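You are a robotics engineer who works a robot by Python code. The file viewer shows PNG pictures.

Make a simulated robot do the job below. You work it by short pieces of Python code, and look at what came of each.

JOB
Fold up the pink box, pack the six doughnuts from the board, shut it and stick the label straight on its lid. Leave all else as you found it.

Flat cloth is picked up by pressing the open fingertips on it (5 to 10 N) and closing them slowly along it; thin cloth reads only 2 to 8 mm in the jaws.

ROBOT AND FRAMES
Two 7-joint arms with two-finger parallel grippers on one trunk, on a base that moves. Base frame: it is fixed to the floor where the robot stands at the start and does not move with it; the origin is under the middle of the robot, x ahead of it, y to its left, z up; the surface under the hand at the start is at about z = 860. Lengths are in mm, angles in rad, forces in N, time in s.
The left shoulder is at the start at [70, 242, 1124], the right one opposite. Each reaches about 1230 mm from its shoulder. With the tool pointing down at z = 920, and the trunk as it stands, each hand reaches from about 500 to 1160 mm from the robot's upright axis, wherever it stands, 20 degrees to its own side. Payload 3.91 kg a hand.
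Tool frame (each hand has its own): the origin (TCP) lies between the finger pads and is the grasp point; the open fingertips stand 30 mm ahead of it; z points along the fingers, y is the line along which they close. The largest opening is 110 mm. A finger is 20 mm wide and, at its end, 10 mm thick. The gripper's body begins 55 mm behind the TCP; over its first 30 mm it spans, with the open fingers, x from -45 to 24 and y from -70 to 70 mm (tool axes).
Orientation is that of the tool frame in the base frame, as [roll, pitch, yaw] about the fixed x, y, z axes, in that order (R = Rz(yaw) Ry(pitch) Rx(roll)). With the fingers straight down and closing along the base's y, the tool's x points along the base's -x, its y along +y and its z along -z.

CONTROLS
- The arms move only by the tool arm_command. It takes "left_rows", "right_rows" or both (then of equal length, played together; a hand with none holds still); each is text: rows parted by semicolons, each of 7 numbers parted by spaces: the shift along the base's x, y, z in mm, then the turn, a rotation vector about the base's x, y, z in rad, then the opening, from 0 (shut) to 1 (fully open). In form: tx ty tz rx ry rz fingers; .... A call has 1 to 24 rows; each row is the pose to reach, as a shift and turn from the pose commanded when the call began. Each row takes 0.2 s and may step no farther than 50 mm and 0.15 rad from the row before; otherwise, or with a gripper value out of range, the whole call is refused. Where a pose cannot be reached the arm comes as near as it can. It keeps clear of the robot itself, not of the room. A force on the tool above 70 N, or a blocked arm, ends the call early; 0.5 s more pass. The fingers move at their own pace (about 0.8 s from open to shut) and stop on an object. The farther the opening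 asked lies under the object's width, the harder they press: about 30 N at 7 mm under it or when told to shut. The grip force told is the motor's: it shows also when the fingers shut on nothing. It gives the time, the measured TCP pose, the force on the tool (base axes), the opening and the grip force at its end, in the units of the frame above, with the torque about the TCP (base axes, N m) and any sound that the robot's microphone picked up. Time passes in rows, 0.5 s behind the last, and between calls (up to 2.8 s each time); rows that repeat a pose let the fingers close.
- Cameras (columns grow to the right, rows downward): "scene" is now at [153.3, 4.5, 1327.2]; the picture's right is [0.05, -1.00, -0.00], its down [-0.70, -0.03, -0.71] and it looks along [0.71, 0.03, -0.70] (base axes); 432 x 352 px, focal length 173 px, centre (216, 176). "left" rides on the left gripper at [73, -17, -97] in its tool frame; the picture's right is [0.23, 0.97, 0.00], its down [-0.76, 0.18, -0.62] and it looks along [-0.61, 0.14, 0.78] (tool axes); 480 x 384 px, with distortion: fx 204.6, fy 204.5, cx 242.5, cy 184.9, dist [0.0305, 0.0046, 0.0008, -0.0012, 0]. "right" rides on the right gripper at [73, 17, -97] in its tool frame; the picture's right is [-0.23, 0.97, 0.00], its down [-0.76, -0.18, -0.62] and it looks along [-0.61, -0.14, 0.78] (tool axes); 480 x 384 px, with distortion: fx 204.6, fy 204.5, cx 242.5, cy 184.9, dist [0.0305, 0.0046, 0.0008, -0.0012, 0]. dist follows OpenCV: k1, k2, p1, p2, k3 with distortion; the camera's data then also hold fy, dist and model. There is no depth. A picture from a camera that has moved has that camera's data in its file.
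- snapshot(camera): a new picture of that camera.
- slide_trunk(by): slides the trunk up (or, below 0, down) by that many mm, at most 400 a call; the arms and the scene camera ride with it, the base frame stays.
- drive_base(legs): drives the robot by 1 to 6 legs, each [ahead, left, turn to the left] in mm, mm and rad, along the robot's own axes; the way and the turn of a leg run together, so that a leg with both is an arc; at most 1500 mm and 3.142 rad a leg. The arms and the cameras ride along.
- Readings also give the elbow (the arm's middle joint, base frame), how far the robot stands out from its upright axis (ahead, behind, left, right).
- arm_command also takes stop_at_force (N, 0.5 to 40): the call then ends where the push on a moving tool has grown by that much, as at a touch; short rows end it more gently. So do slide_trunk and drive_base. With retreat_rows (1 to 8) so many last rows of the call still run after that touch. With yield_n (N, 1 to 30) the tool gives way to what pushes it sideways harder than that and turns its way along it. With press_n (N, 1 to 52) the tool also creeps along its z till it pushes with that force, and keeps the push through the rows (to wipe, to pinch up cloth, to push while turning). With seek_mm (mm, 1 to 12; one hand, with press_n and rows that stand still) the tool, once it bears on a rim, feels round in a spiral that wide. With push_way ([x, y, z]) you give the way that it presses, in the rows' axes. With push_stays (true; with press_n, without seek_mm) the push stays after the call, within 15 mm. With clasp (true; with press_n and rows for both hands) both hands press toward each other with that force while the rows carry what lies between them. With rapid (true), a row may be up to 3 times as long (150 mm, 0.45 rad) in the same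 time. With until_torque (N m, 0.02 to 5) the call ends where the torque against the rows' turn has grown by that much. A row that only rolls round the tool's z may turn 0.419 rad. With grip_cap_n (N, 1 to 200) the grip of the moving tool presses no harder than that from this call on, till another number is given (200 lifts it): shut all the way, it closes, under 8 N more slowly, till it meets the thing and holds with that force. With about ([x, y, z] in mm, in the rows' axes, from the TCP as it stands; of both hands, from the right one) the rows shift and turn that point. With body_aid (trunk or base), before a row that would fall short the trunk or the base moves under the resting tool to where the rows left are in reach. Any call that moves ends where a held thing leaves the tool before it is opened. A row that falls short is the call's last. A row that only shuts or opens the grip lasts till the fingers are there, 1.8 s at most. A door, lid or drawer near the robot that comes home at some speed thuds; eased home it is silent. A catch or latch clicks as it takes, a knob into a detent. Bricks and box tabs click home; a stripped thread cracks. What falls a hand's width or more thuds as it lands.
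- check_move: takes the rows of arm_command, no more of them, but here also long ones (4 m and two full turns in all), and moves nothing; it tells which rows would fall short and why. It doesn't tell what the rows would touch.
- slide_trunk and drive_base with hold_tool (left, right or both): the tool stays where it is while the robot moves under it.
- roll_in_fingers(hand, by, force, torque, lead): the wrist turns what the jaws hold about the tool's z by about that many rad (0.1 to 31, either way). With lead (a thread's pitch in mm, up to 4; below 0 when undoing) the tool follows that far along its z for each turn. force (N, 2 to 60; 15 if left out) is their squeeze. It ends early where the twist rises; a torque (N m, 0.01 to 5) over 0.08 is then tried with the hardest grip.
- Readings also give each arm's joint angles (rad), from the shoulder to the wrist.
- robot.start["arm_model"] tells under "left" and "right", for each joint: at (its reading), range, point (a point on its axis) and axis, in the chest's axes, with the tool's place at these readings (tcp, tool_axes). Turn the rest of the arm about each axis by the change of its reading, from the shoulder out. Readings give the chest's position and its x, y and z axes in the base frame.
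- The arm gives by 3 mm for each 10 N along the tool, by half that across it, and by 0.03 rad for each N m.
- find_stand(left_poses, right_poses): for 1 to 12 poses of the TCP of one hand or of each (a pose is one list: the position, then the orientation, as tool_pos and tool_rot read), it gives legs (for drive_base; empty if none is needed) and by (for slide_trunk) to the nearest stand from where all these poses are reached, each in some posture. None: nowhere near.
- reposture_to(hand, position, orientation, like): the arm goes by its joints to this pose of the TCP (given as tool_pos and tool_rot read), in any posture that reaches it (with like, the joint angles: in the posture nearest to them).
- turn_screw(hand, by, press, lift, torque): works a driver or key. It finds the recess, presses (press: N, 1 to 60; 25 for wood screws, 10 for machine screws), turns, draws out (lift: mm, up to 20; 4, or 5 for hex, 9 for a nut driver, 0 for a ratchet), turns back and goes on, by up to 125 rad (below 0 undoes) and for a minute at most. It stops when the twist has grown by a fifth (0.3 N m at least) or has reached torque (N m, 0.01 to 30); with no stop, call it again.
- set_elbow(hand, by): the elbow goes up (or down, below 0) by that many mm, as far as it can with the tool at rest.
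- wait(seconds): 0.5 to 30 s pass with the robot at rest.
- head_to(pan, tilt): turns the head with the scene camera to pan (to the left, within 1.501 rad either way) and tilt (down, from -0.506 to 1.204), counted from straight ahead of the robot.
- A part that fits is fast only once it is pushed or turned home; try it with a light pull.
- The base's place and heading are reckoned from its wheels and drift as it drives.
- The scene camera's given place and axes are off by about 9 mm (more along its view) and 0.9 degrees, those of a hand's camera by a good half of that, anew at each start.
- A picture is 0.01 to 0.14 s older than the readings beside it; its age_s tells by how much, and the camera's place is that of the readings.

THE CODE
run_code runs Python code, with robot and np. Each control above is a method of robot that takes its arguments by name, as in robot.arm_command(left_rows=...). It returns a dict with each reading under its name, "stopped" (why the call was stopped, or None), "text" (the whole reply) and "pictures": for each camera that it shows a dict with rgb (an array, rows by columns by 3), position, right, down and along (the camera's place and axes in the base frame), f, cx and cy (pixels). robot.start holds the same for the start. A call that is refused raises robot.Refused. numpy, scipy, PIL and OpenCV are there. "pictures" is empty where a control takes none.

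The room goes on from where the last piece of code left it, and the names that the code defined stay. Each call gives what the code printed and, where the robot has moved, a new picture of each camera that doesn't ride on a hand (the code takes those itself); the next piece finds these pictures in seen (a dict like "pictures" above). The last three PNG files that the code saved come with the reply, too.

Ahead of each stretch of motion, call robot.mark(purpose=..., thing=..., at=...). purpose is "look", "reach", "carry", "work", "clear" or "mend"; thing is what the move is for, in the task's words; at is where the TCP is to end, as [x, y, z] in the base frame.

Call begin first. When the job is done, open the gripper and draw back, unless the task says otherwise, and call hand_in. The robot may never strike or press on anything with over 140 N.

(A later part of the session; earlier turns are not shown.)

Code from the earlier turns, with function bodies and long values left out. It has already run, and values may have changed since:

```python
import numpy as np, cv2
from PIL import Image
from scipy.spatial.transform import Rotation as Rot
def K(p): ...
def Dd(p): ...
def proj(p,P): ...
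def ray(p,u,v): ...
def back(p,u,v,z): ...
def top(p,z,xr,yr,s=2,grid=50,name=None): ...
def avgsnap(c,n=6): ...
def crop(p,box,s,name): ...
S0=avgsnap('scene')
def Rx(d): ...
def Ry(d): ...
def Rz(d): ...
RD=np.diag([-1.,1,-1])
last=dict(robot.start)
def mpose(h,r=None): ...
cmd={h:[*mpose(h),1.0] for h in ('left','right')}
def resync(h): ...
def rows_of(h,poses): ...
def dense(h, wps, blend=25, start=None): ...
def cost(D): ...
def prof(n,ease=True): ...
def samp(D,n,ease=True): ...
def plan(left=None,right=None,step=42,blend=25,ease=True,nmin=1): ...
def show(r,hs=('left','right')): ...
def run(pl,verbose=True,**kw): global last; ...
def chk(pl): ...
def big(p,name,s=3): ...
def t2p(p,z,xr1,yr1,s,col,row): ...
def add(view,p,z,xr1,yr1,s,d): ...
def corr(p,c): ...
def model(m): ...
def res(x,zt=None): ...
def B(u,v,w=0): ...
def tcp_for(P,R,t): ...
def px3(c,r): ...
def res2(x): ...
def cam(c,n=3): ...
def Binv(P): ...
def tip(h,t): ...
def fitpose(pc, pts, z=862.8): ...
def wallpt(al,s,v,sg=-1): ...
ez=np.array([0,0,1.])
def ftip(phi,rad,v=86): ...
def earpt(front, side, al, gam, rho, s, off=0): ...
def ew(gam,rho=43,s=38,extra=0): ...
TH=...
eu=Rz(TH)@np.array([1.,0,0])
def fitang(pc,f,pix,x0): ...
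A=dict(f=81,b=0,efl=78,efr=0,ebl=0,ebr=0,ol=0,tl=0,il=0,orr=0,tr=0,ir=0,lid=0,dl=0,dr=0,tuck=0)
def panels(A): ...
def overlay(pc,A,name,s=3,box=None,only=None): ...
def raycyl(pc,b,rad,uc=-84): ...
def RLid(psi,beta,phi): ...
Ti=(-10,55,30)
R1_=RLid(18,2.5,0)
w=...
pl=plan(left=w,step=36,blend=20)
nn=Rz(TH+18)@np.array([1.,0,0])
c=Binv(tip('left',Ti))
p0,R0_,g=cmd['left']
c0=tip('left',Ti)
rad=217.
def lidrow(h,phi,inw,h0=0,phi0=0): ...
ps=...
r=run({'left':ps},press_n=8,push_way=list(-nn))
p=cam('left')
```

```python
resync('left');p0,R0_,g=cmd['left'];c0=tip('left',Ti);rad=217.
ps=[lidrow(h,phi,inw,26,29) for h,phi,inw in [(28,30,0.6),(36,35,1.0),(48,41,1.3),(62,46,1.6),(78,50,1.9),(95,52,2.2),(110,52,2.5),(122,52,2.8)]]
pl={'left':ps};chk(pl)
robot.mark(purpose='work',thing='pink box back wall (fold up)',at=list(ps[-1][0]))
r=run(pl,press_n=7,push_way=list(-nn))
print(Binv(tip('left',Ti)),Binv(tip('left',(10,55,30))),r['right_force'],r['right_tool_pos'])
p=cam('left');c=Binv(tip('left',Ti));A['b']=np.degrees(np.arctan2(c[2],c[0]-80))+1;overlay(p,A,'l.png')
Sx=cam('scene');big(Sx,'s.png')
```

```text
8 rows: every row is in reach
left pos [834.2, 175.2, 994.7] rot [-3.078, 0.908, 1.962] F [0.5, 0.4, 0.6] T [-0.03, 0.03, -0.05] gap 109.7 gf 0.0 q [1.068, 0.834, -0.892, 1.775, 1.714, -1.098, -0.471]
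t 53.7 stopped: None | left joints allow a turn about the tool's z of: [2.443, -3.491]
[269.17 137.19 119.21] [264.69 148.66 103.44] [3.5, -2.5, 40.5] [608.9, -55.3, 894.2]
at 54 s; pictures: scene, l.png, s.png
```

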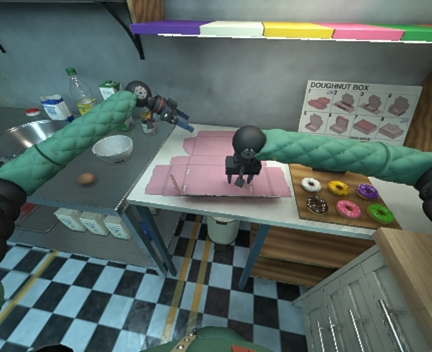

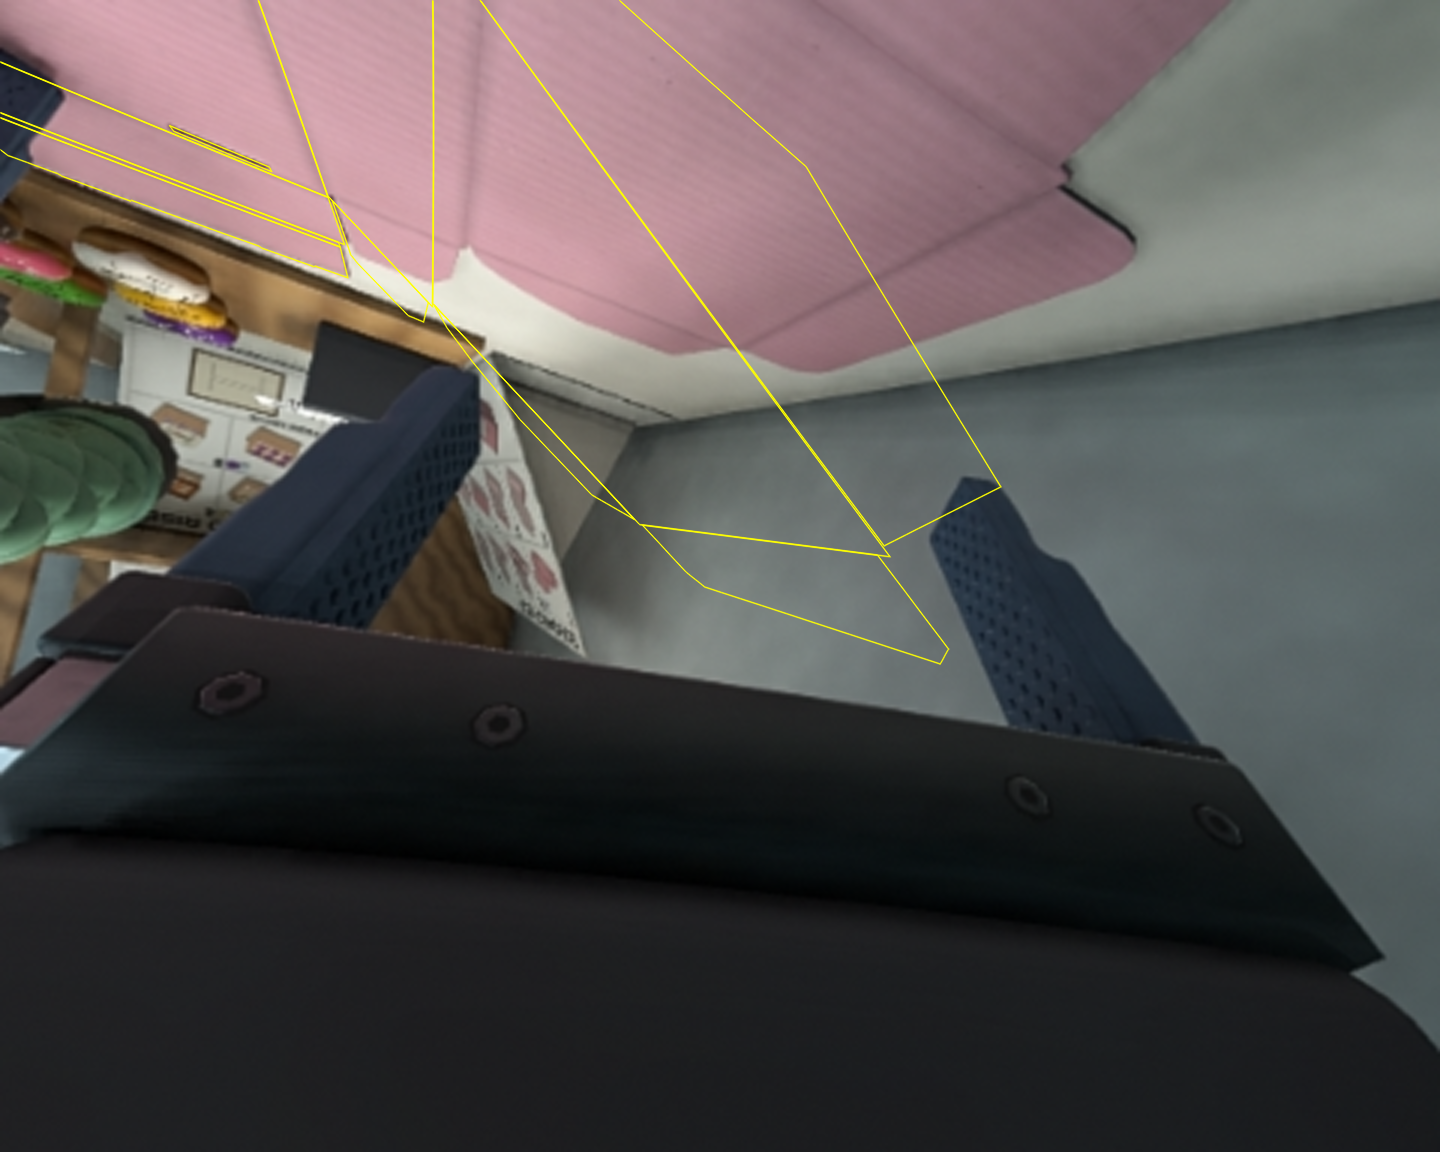

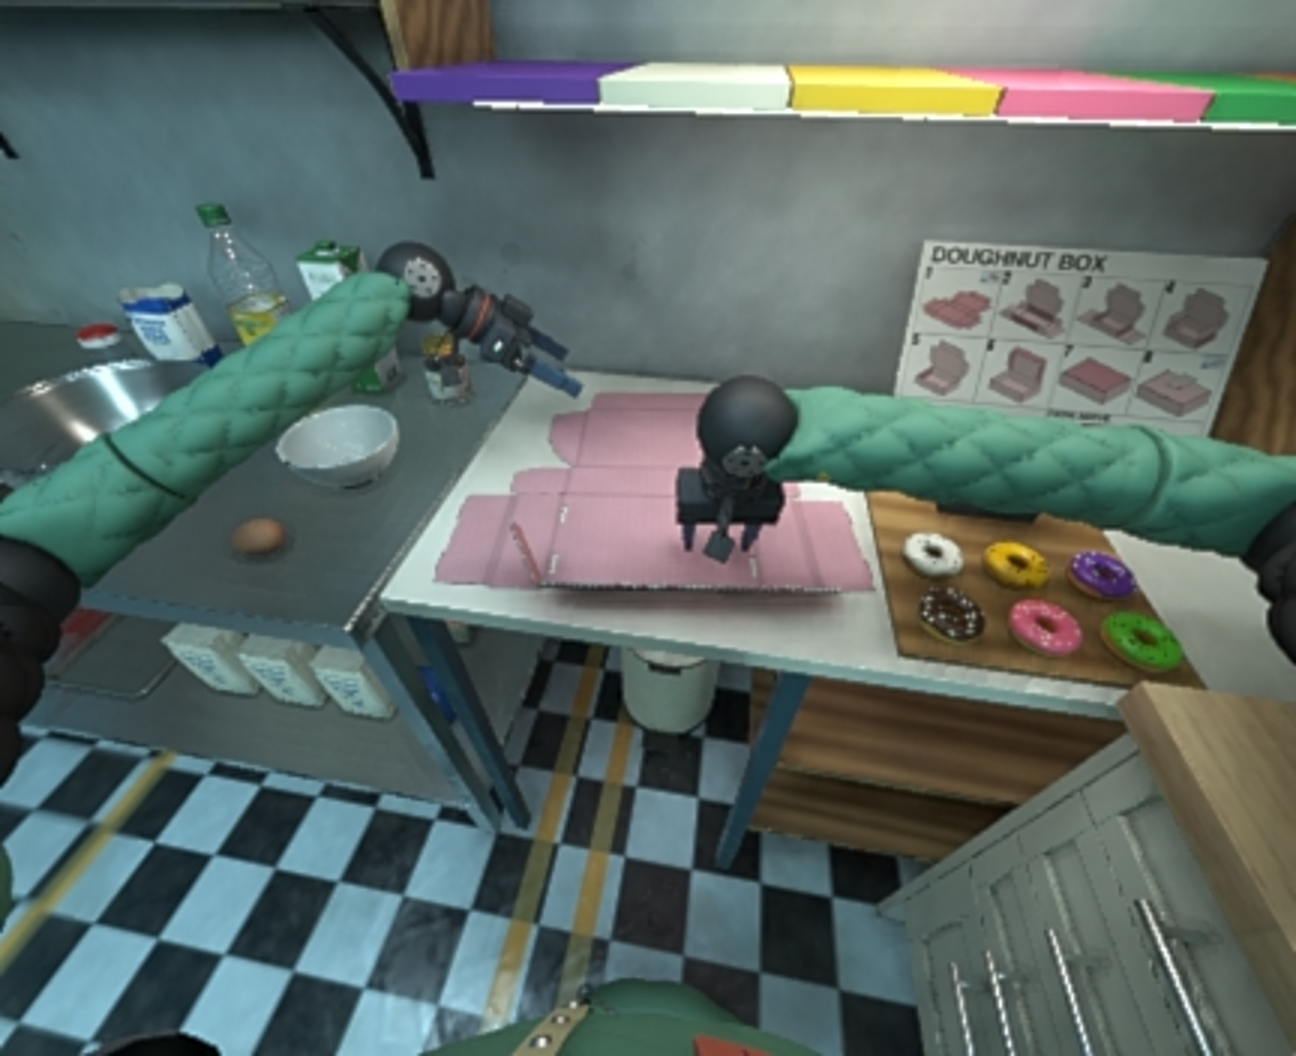

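```python
resync('left');A['b']=0
R1_=RLid(18,2.5,0)
w=[(tcp_for(B(302,137,45),RLid(18,2.5,10),Ti),RLid(18,2.5,10),1.0),(tcp_for(B(303,136,8),R1_,Ti),R1_,1.0)]
pl=plan(left=w,step=36,blend=15)
robot.mark(purpose='mend',thing='pink box lid side flap (to raise the back wall)',at=list(w[-1][0]))
r=run(pl)
print(Binv(tip('left',Ti)),Binv(tip('left',(10,55,30))),Binv(tip('left',(0,-55,30))))
p=cam('left');overlay(p,A,'l.png')
```

```text
left pos [875.4, 155.3, 902.1] rot [-3.091, 0.003, 1.9] F [-0.2, 0.9, -0.1] T [0.0, -0.03, 0.01] gap 109.7 gf 0.0 q [1.356, 0.593, -1.29, 1.506, 1.422, -1.728, -0.36]
t 56.4 stopped: None | left joints allow a turn about the tool's z of: [2.618, -3.491]
[302.75 134.21   6.59] [296.65 153.25   6.53] [195.07 110.24  12.12]
at 56 s; pictures: scene, l.png
```

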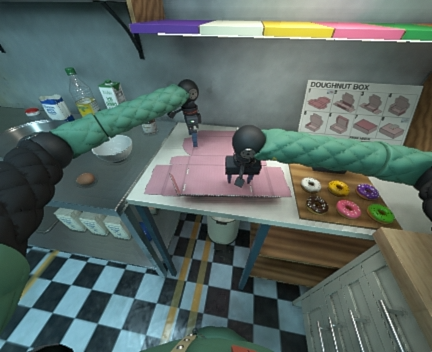

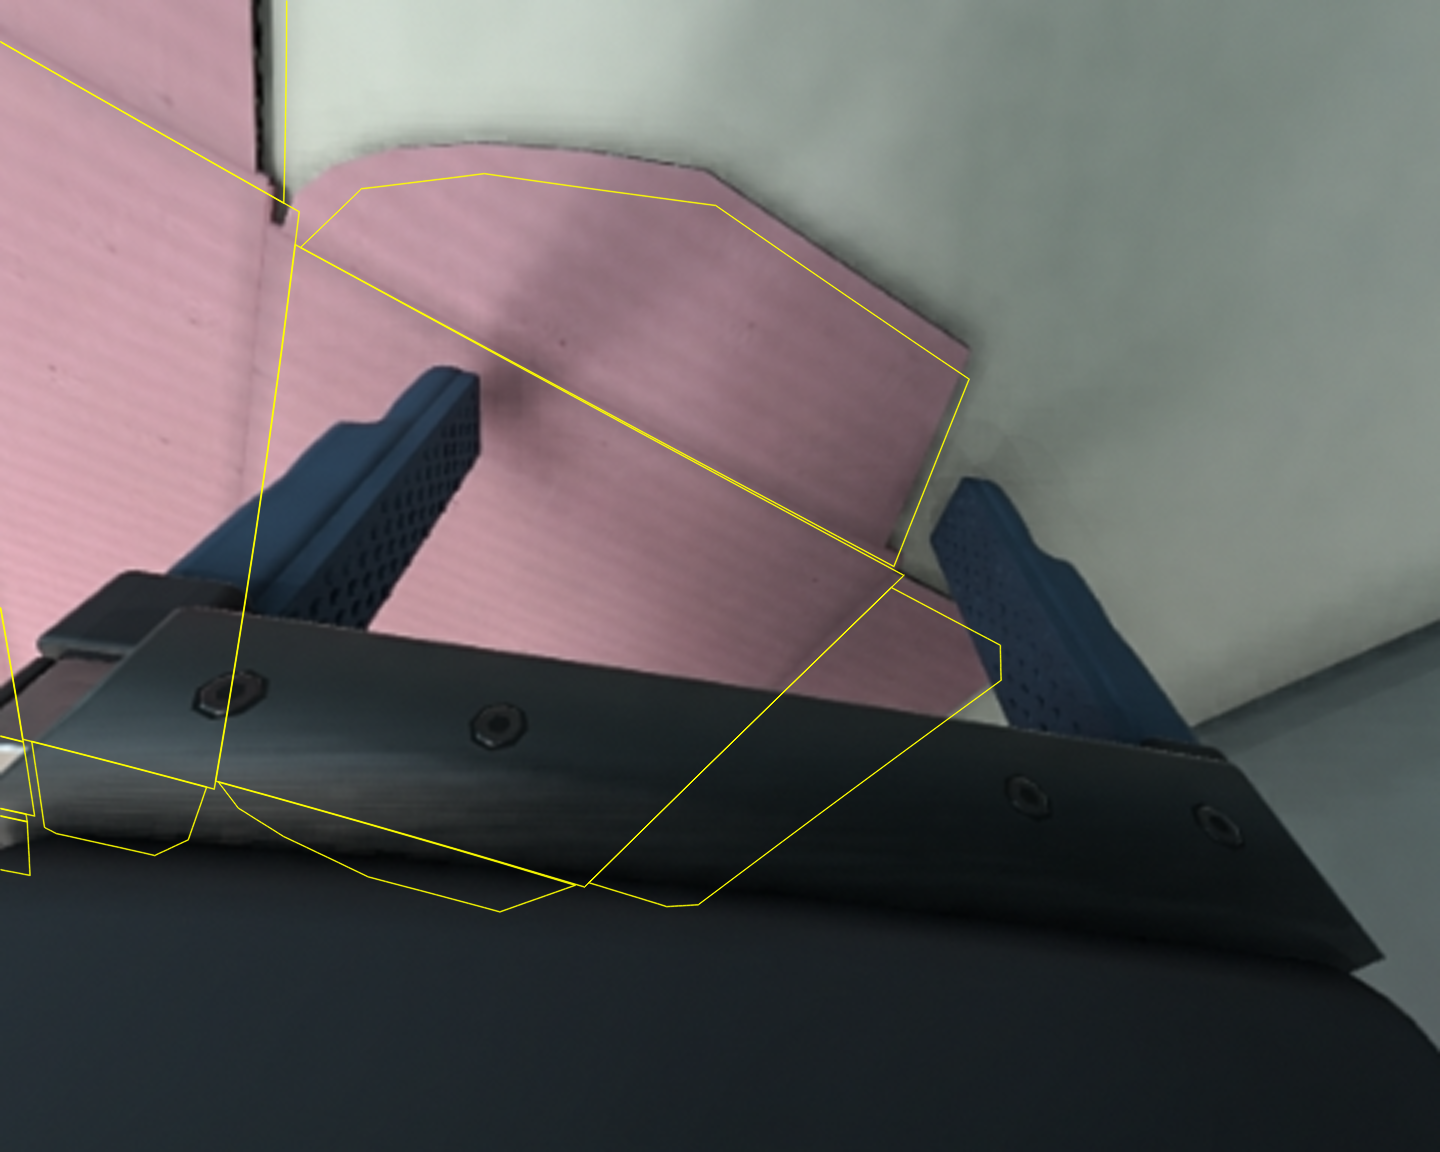

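```python
BC,TH=fitpose(p,[((149,119),(280,224)),((219.1,171.6),(708,171)),((285.9,171.4),(970,347)),((307.5,120.1),(887,547))])
eu=Rz(TH)@np.array([1.,0,0]);ev=Rz(TH)@np.array([0,1.,0])
print(Binv(tip('left',Ti)))
resync('left')
R1_=RLid(18,2.5,0)
ps=[(tcp_for(B(u,135,w_),R1_,Ti),R1_,1.0) for u,w_ in ((304.5,4),(303.8,1.5),(303.5,0),(303.5,-1.5),(303.5,-3),(303.5,-4.5),(303.5,-6))]
r=run({'left':ps},stop_at_force=3,verbose=False)
print(Binv(tip('left',Ti)),r['stopped'])
resync('left');p0,R0_,g=cmd['left']
nn=Rz(TH+28)@np.array([1.,0,0])
robot.mark(purpose='work',thing='pink box back wall (fold up)',at=list(p0+[0,20,25]))
r=run({'left':[(p0-nn*a-ez*b,R0_,g) for a,b in ((1,0),(2,0.3),(2.5,0.6),(2.5,1),(2.5,1.3))]},press_n=8,push_way=list(-nn))
c=Binv(tip('left',Ti));print(c)
if c[0]>295 and np.dot(r['left_force'],nn)>3.5:
    resync('left');p0,R0_,g=cmd['left'];c0=tip('left',Ti);rad=217.
    ps=[lidrow(*a) for a in [(-0.3,0,0.5),(1.5,1,0.7),(4,4,0.8),(7.5,9,0.9),(12,15,1.0),(17,21,1.1),(22,26,1.2),(26,29,1.3)]]
    r=run({'left':ps},press_n=8,push_way=list(-nn))
    print(Binv(tip('left',Ti)),r['right_force'],r['right_tool_pos'])
p=cam('left');big(p,'l.png')
```

```text
fit [626.01  24.32] 1.7426674016867534 res 1.463134388536787
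[307.27 129.41   6.59]
[303.81 136.61  -1.76] stopped in row 7 (left hand): the force on the tool changed by as much as was asked; the commanded pose now lies on the row's line, as far along as the tool got
left pos [866.1, 157.9, 892.4] rot [-3.107, 0.0, 1.918] F [8.2, 1.7, 2.1] T [0.06, -0.35, 0.0] gap 109.7 gf 0.4 q [1.34, 0.607, -1.292, 1.539, 1.401, -1.716, -0.328]
t 59.5 stopped: None | left joints allow a turn about the tool's z of: [2.618, -3.316]
[298.4  133.52  -2.28]
left pos [858.8, 170.6, 910.0] rot [-3.103, 0.506, 1.935] F [7.6, 3.3, 0.5] T [0.07, -0.18, 0.16] gap 109.7 gf 0.5 q [1.169, 0.749, -1.073, 1.663, 1.518, -1.347, -0.408]
t 61.6 stopped: None | left joints allow a turn about the tool's z of: [2.443, -3.316]
[295.92 133.8   23.97] [0.7, -2.5, 41.9] [608.9, -55.7, 894.0]
at 62 s; pictures: scene, l.png
```

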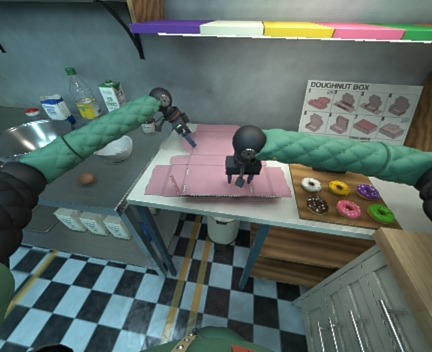

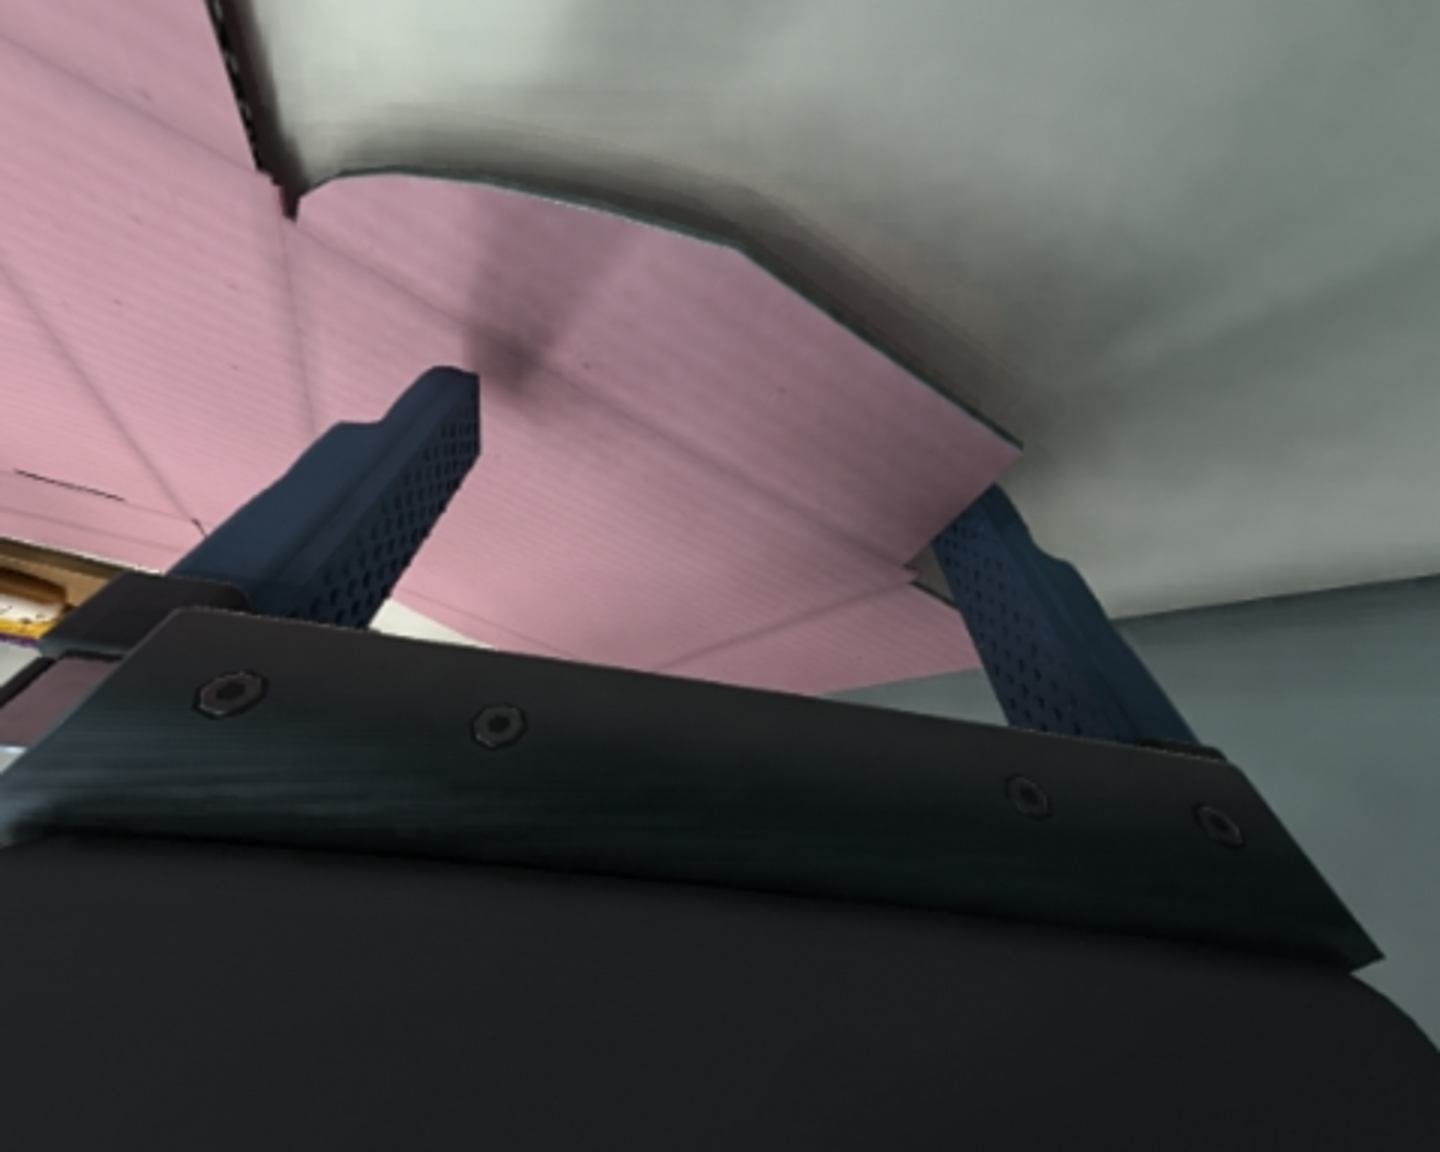

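```python
resync('left');c=Binv(tip('left',Ti));HU=82.5
r0=np.hypot(c[0]-HU,c[2]+1);al0=np.degrees(np.arctan2(c[2]+1,c[0]-HU));print(r0,al0)
Rnow=cmd['left'][1];Rerr=Rnow@RLid(18,2.5,29).T
def lidpose(al,dr,psi,pitch,phi,v,k=1):
    a=np.radians(al);R=Rot.from_rotvec(Rot.from_matrix(Rerr).as_rotvec()*k).as_matrix()@Rz(TH+psi)@Ry(pitch)@Rx(-phi)@Rz(-90)@RD
    return (tcp_for(B(HU+(r0-dr)*np.cos(a),v,-1+(r0-dr)*np.sin(a)),R,Ti),R,1.0)
v0=c[1]
ps=[lidpose(*a,v0) for a in [(8,0.2,18,3.5,32),(10.5,0.5,18,6,37),(13.5,0.9,18,9,42),(17,1.4,18,12,46),(21,2.1,18,15,50),(25.5,3.1,18,17,53),(30.5,4.6,18,18,55),(36,7,18,18,57),(42,10.5,17,17,58),(47,14,16,16,58)]]
pl={'left':ps};chk(pl)
robot.mark(purpose='work',thing='pink box back wall (fold up)',at=list(ps[-1][0]))
r=run(pl)
print(Binv(tip('left',Ti)),r['right_force'],r['right_tool_pos'],r['left_elbow'])
p=cam('left');A['b']=49;overlay(p,A,'l.png')
```

```text
214.87876008259488 6.673002638766898
10 rows: every row is in reach
left pos [781.9, 175.8, 1031.4] rot [-2.662, 0.955, 2.278] F [1.7, 3.1, 0.9] T [0.0, -0.08, 0.08] gap 109.7 gf 0.1 q [1.018, 0.871, -0.801, 1.845, 1.911, -1.117, -0.354]
t 64.0 stopped: None | left joints allow a turn about the tool's z of: [2.618, -3.491]
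[217.87 130.97 146.73] [-0.9, -3.6, 40.3] [608.5, -55.7, 894.0] [394.2, 639.1, 953.1]
at 64 s; pictures: scene, l.png
```

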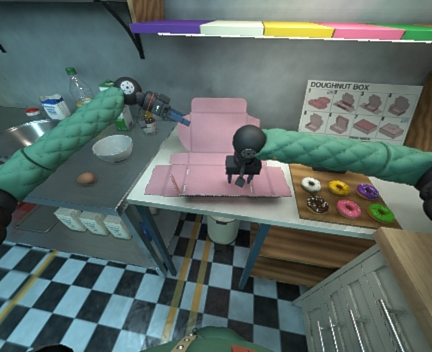

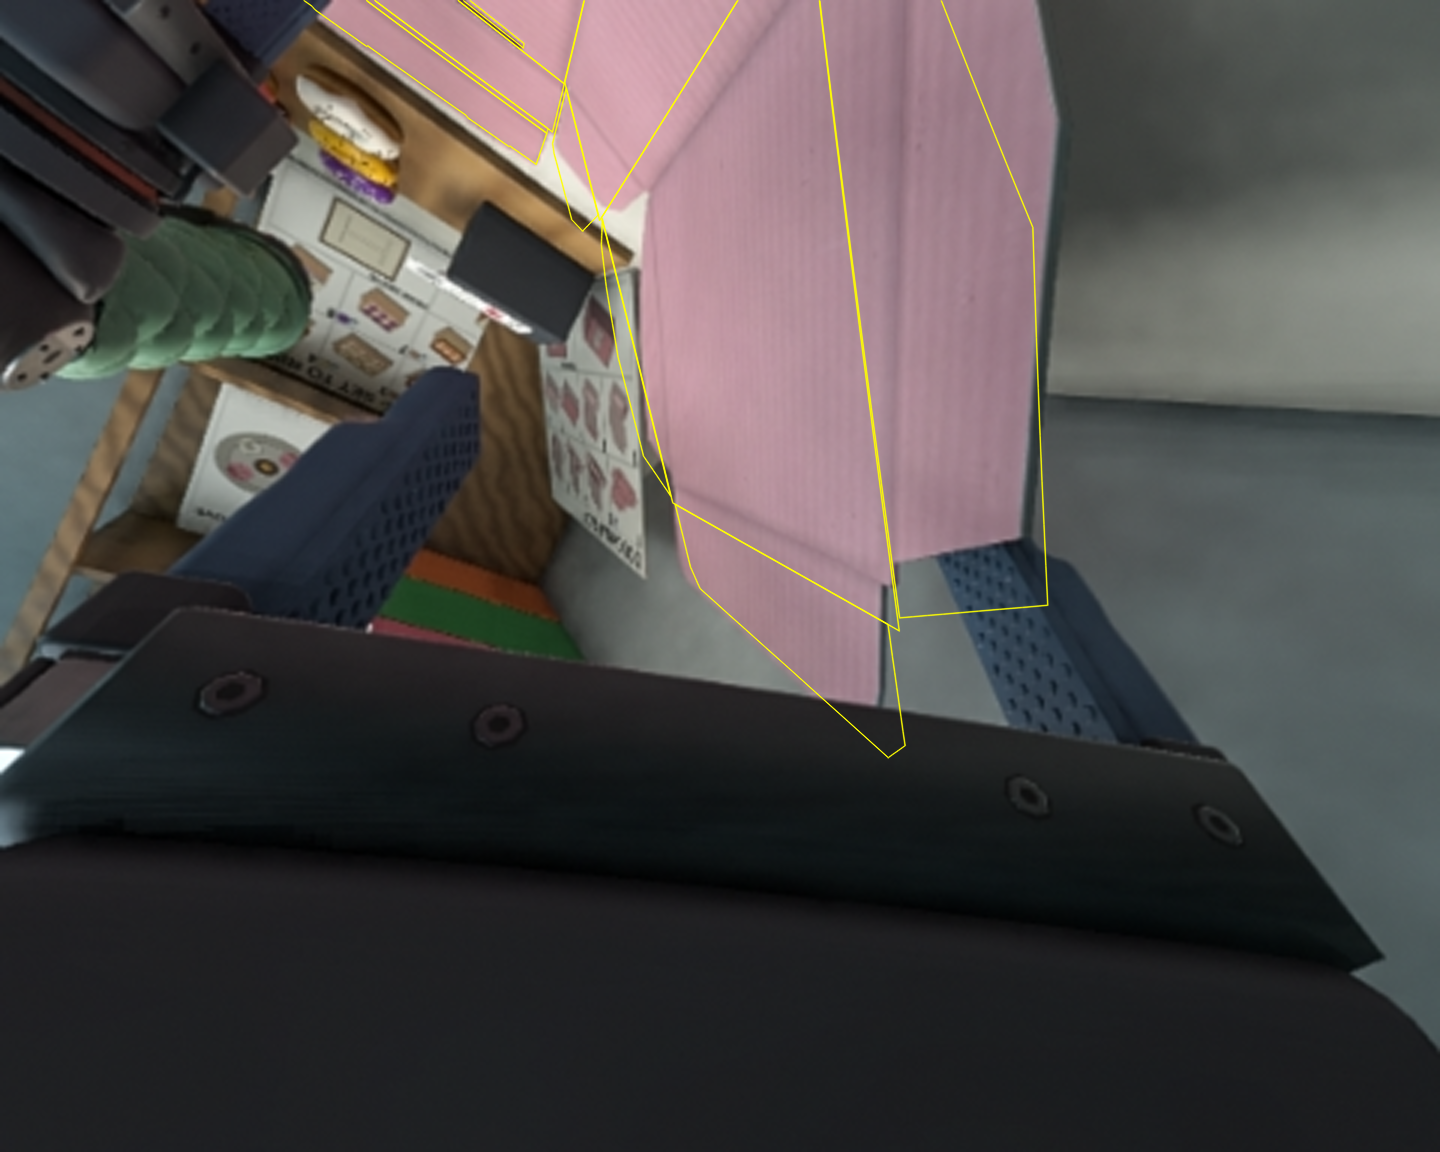

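```python
def lp(A_,k,i): return panels(A_)[k][i]
def f(a):
    A_=dict(A,b=a[0],lid=a[1],dl=a[2]);P=panels(A_);return [P['lid'][3],P['dl'][5],P['dl'][4],P['dl'][3],P['lid'][2]]
print(fitang(p,f,[(648,195),(897,565),(1022,538),(1057,120),(672,485)],[25,30,0]))
resync('left')
def lw(u,h,v,psi,pitch,phi,t=Ti,g=1.0):
    R=RLid(psi,pitch,phi);return (tcp_for(B(u,v,h),R,t),R,g)
w=[lw(190,152,130,10,15,60),lw(155,145,129,2,13,62),lw(125,127,128,-4,11,62),lw(100,104,127,-7,10,62),lw(86,90,126,-8,10,62)]
pl=plan(left=w,step=18,blend=10);chk(pl)
robot.mark(purpose='work',thing='pink box back wall (fold up)',at=list(w[-1][0]))
r=run(pl)
print(Binv(tip('left',Ti)),r['right_force'],r['right_tool_pos'],r['left_elbow'])
p=cam('left');A.update(b=80,lid=20);overlay(p,A,'l.png');Sx=cam('scene');overlay(Sx,A,'s.png',6,(100,60,320,215))
```

```text
(array([16.56, 43.78, 13.87]), np.float64(2.705770670434532))
11 rows: every row is in reach
left pos [659.8, 189.8, 965.8] rot [-2.773, 1.06, 1.786] F [2.1, 0.3, 1.4] T [-0.03, -0.12, 0.08] gap 109.7 gf 0.0 q [0.791, 0.953, -0.71, 1.986, 2.136, -1.239, -0.791]
t 66.6 stopped: None | left joints allow a turn about the tool's z of: [2.443, -4.363]
[ 87.17 126.02  88.35] [0.5, -2.4, 40.7] [608.5, -55.7, 894.0] [327.1, 667.4, 910.0]
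at 67 s; pictures: scene, l.png, s.png
```

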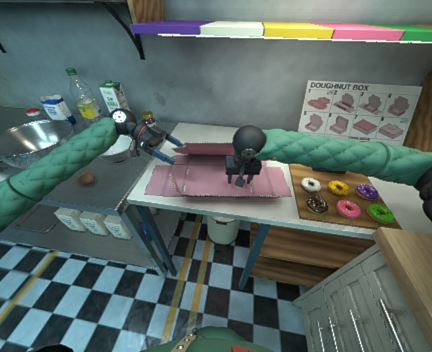

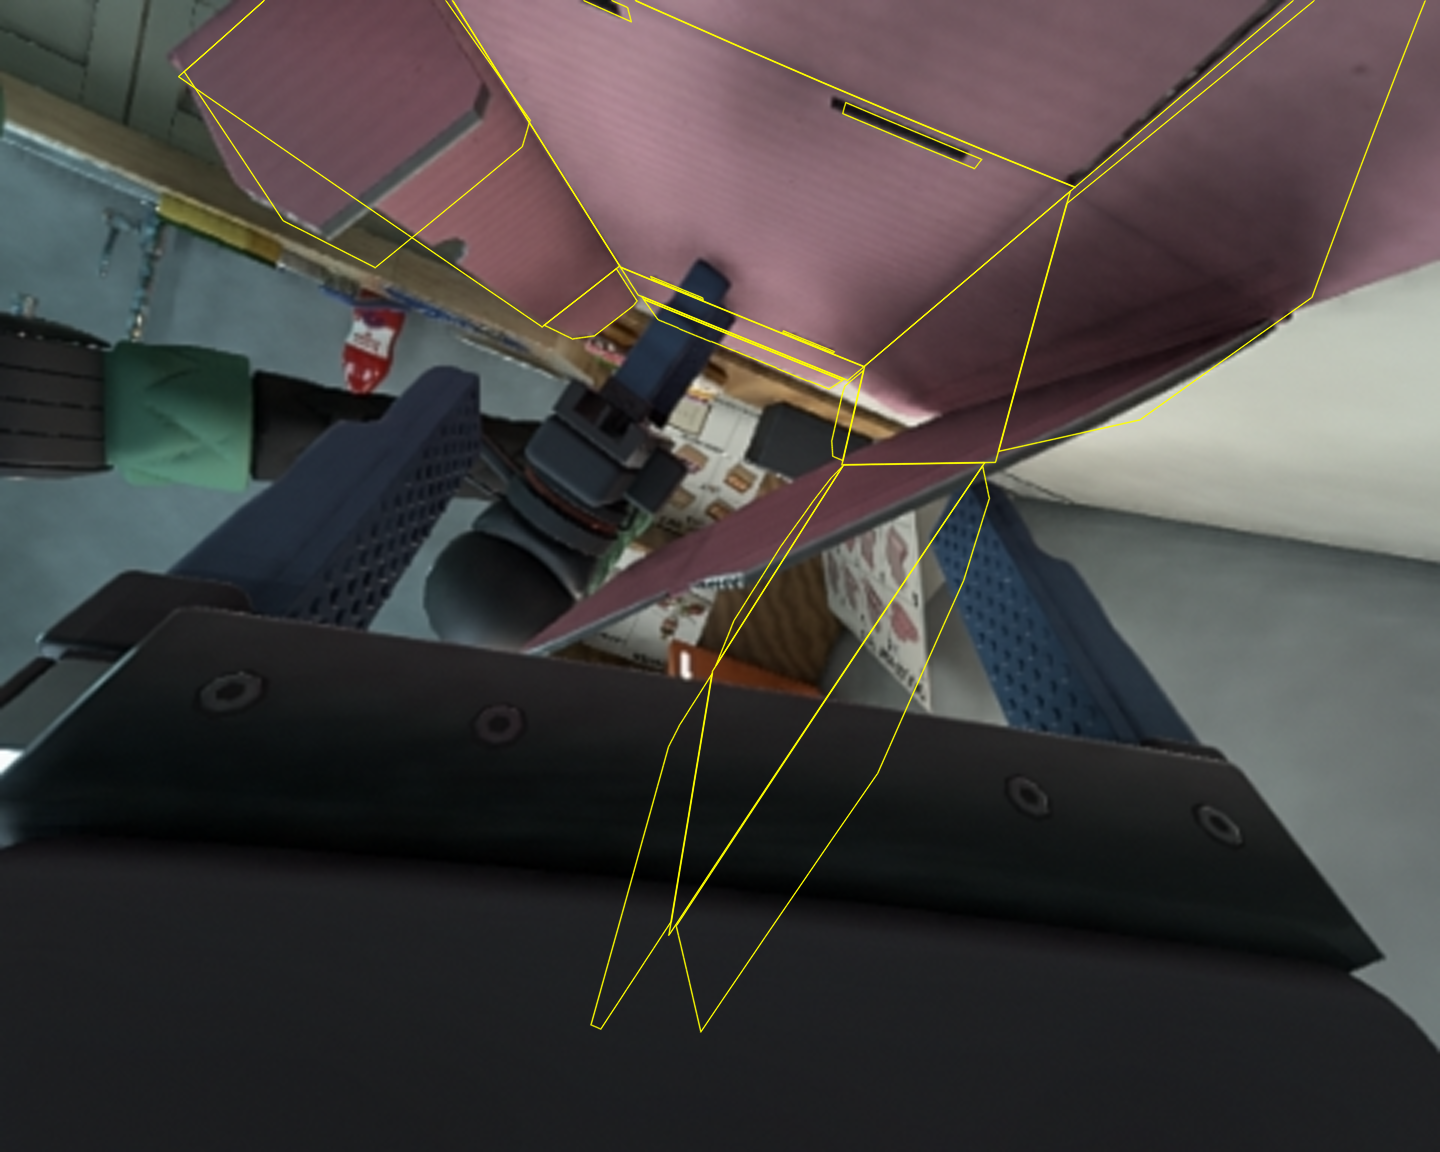

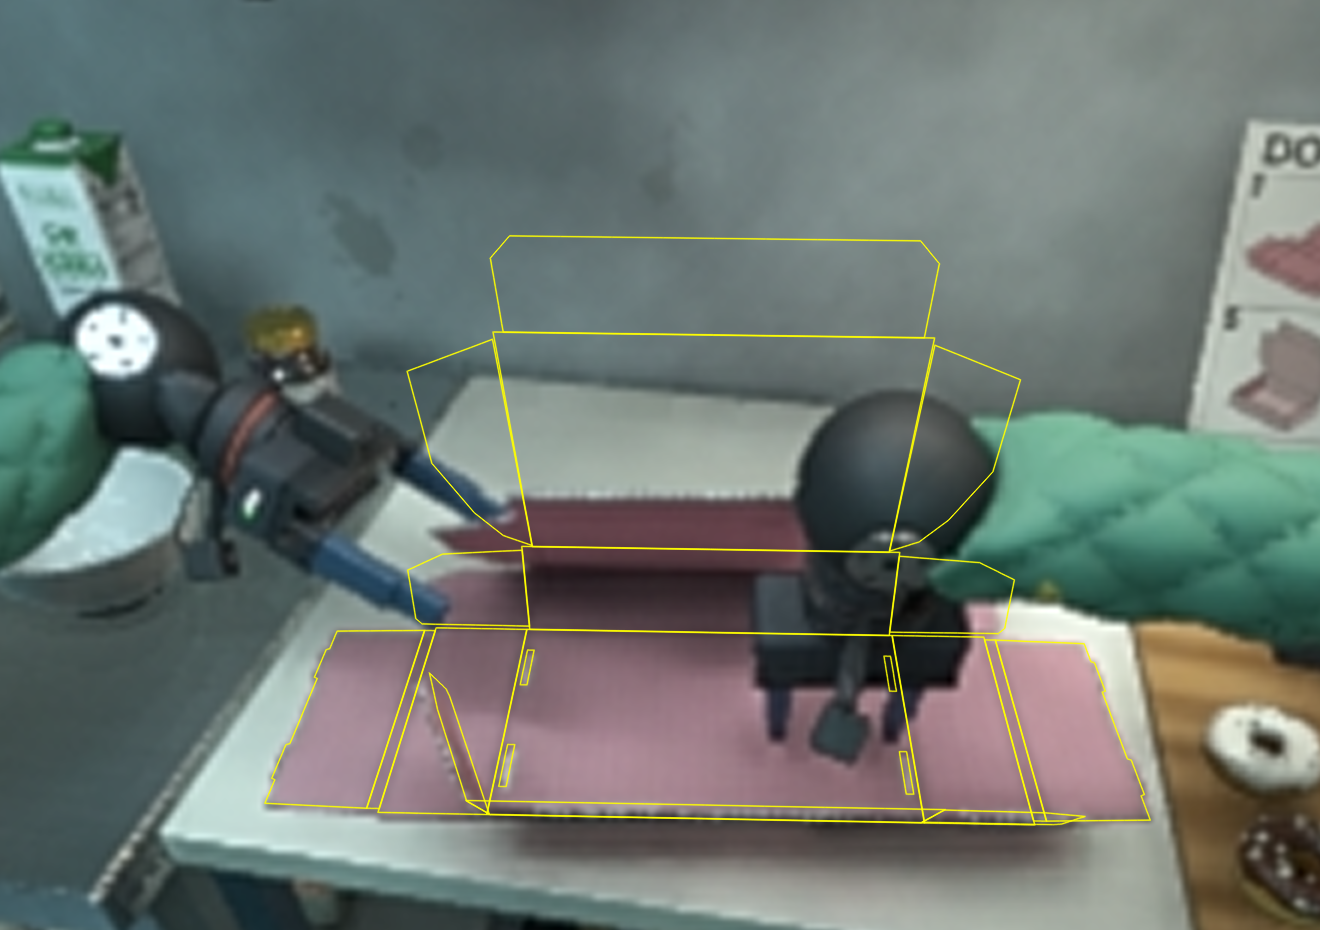

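```python
resync('left')
def gripR(lidang,phi): return Rz(TH)@Ry(90-lidang)@Rx(-phi)@Rz(-90)@RD
def grippose(b,lidang,a,v,phi,g):
    q=np.array([HU+64*np.cos(np.radians(b)),v,-1+64*np.sin(np.radians(b))])+a*np.array([np.cos(np.radians(lidang)),0,np.sin(np.radians(lidang))])
    return (B(*q),gripR(lidang,phi),g)
G=grippose(12,100,54,149,62,0.0)
print(Binv(G[0]),Binv(cmd['left'][0]))
mid=(B(85,156,88),RLid(-4,0,62),0.75)
pl=plan(left=[mid,(G[0],G[1],0.2)],step=20,blend=10);pl['left']+=[G,G];chk(pl)
robot.mark(purpose='reach',thing='pink box lid side flap',at=list(G[0]))
r=run(pl)
print(Binv(mpose('left')[0]),r['right_force'],r['right_tool_pos'],r['left_elbow'])
p=cam('left');A.update(b=12,lid=88,dl=0);overlay(p,A,'l.png');Sx=cam('scene');overlay(Sx,A,'s.png',6,(100,60,320,215))
```

```text
[135.72 149.    65.49] [ 38.8  164.38 103.  ]
10 rows: every row is in reach
left pos [755.9, 178.8, 929.2] rot [2.793, 1.052, 1.29] F [-2.7, 0.3, 1.2] T [-0.05, 0.17, -0.05] gap 2.5 gf 29.6 q [0.78, 0.86, -0.709, 1.871, 1.887, -1.068, -1.005]
t 69.3 stopped: None | left joints allow a turn about the tool's z of: [1.92, -4.189] / the left forearm leant on something, up to 23 N
[134.52 150.46  66.4 ] [1.4, -1.1, 39.9] [608.5, -55.7, 894.0] [350.9, 637.7, 882.4]
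at 69 s; pictures: scene, l.png, s.png
```

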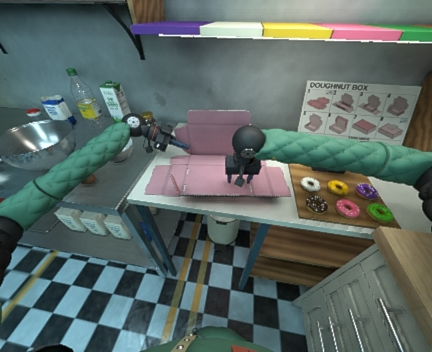

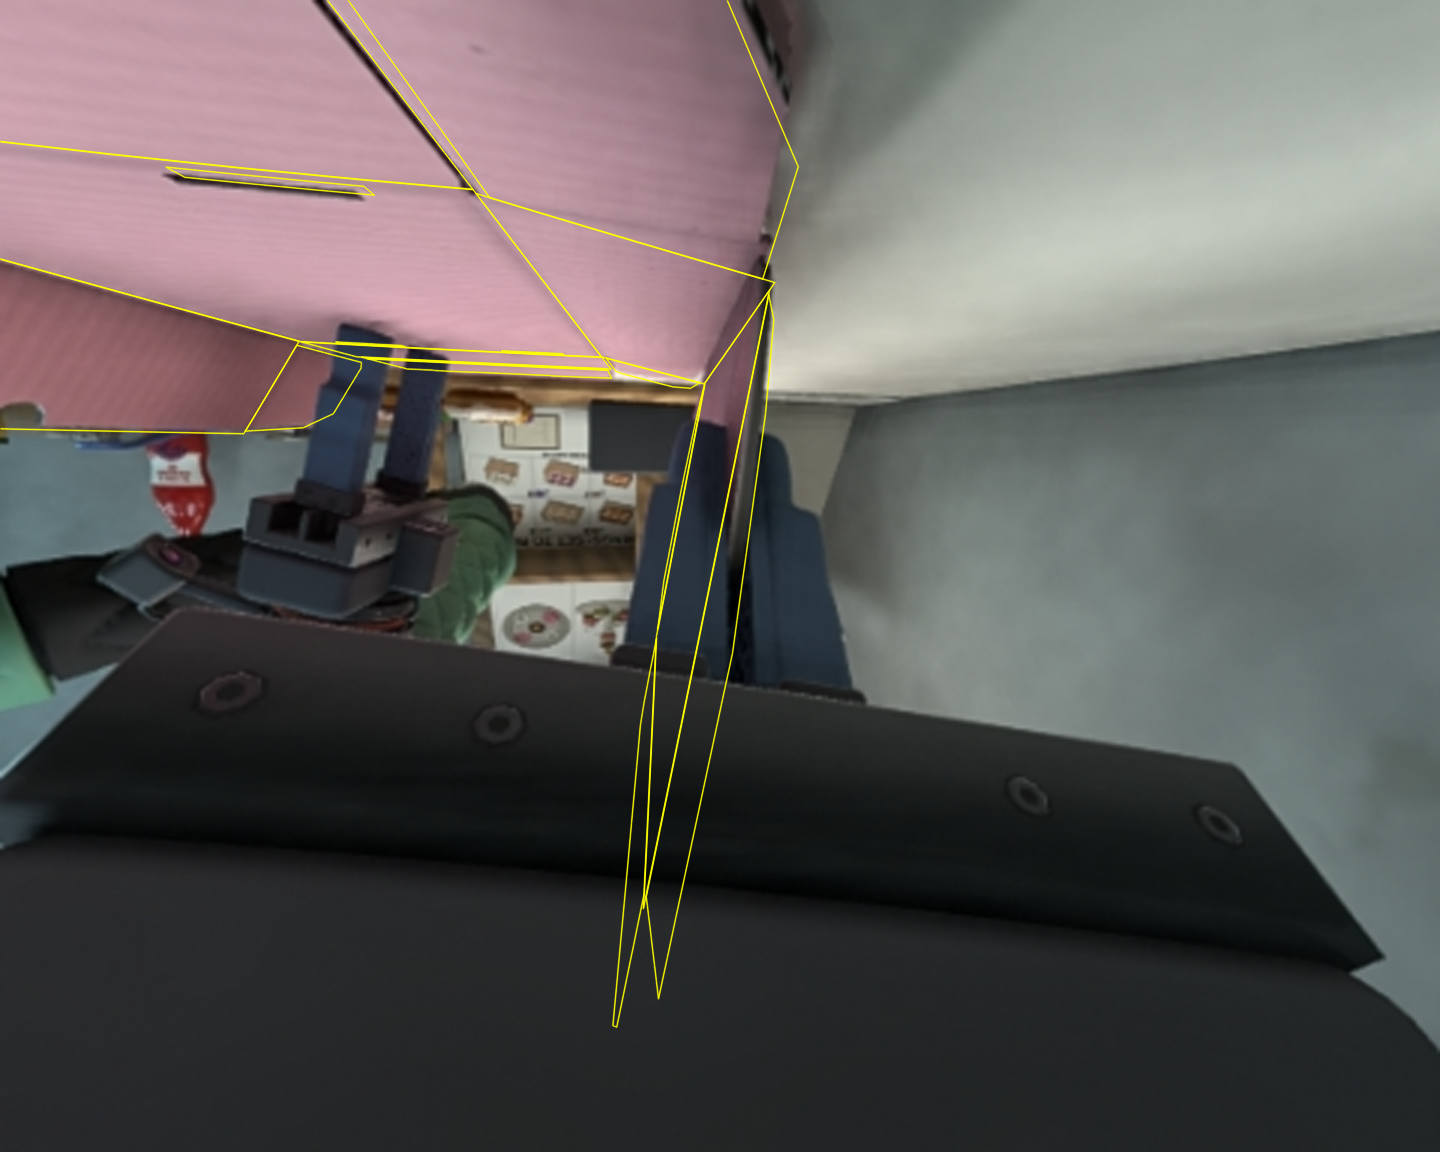

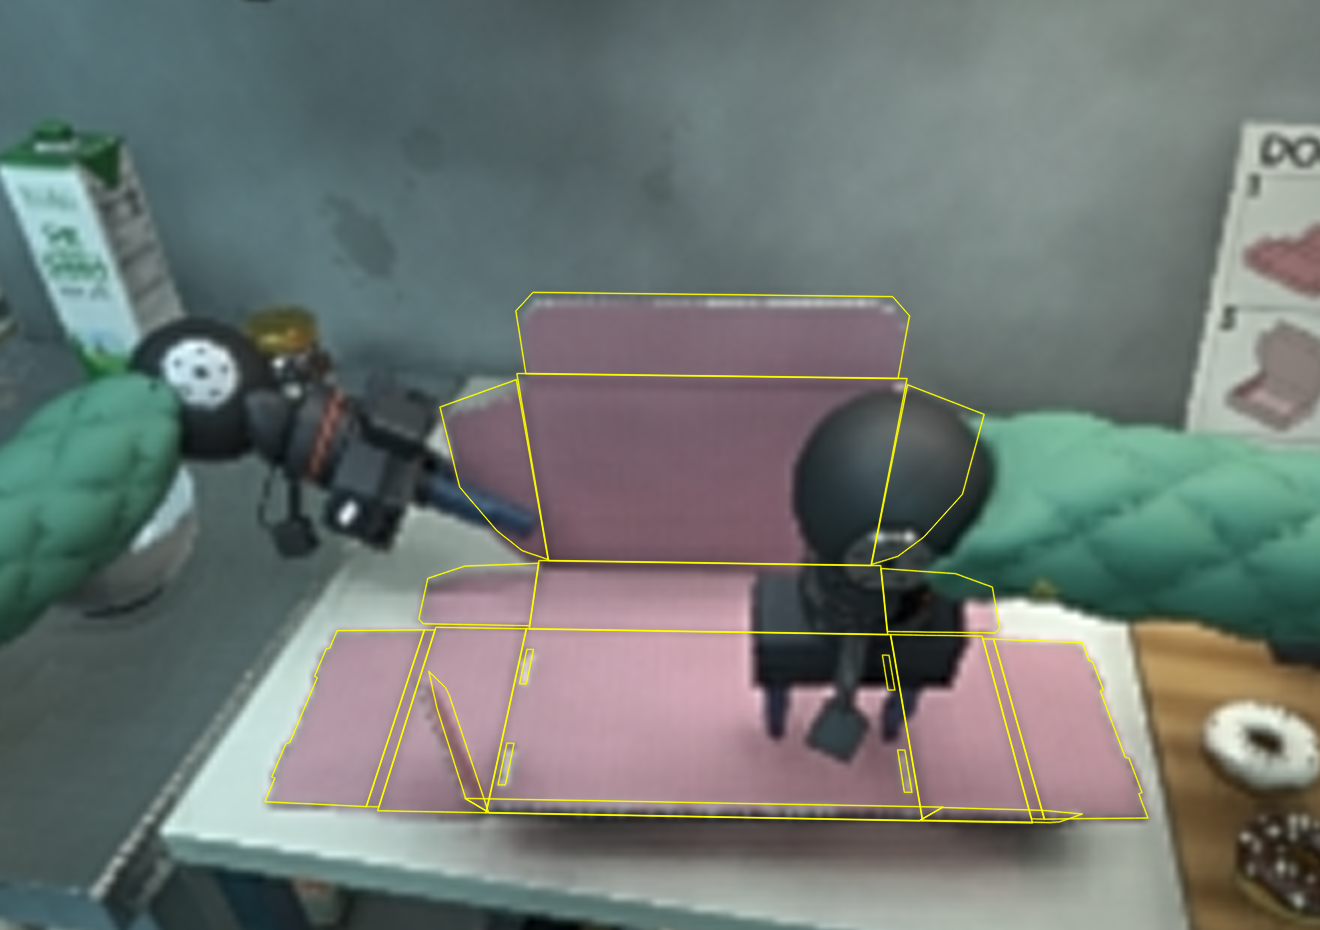

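```python
robot.mark(purpose='mend',thing='left elbow (lift clear of the steel table)',at=list(mpose('left')[0]))
r=robot.set_elbow(hand='left',by=170);last=r;show(r,('left',));print(r['left_elbow'])
Sx=cam('scene',4)
a=np.hstack([cv2.resize(q['rgb'][90:230,0:170],None,fx=4,fy=4,interpolation=cv2.INTER_CUBIC) for q in (S0,Sx)]);Image.fromarray(a).save('c1.png')
p=cam('left');A.update(b=7,lid=93,dl=0);overlay(p,A,'l.png')
```

```text
left pos [756.3, 178.5, 927.0] rot [2.788, 1.062, 1.287] F [0.7, -0.8, 1.5] T [-0.41, 0.09, -0.09] gap 2.5 gf 30.1 q [1.295, 1.033, -1.422, 1.874, 2.29, -0.733, -1.244]
t 71.3 stopped: None | the left forearm leant on something, up to 23 N
[368.3, 687.7, 1049.3]
at 71 s; pictures: scene, c1.png, l.png
```

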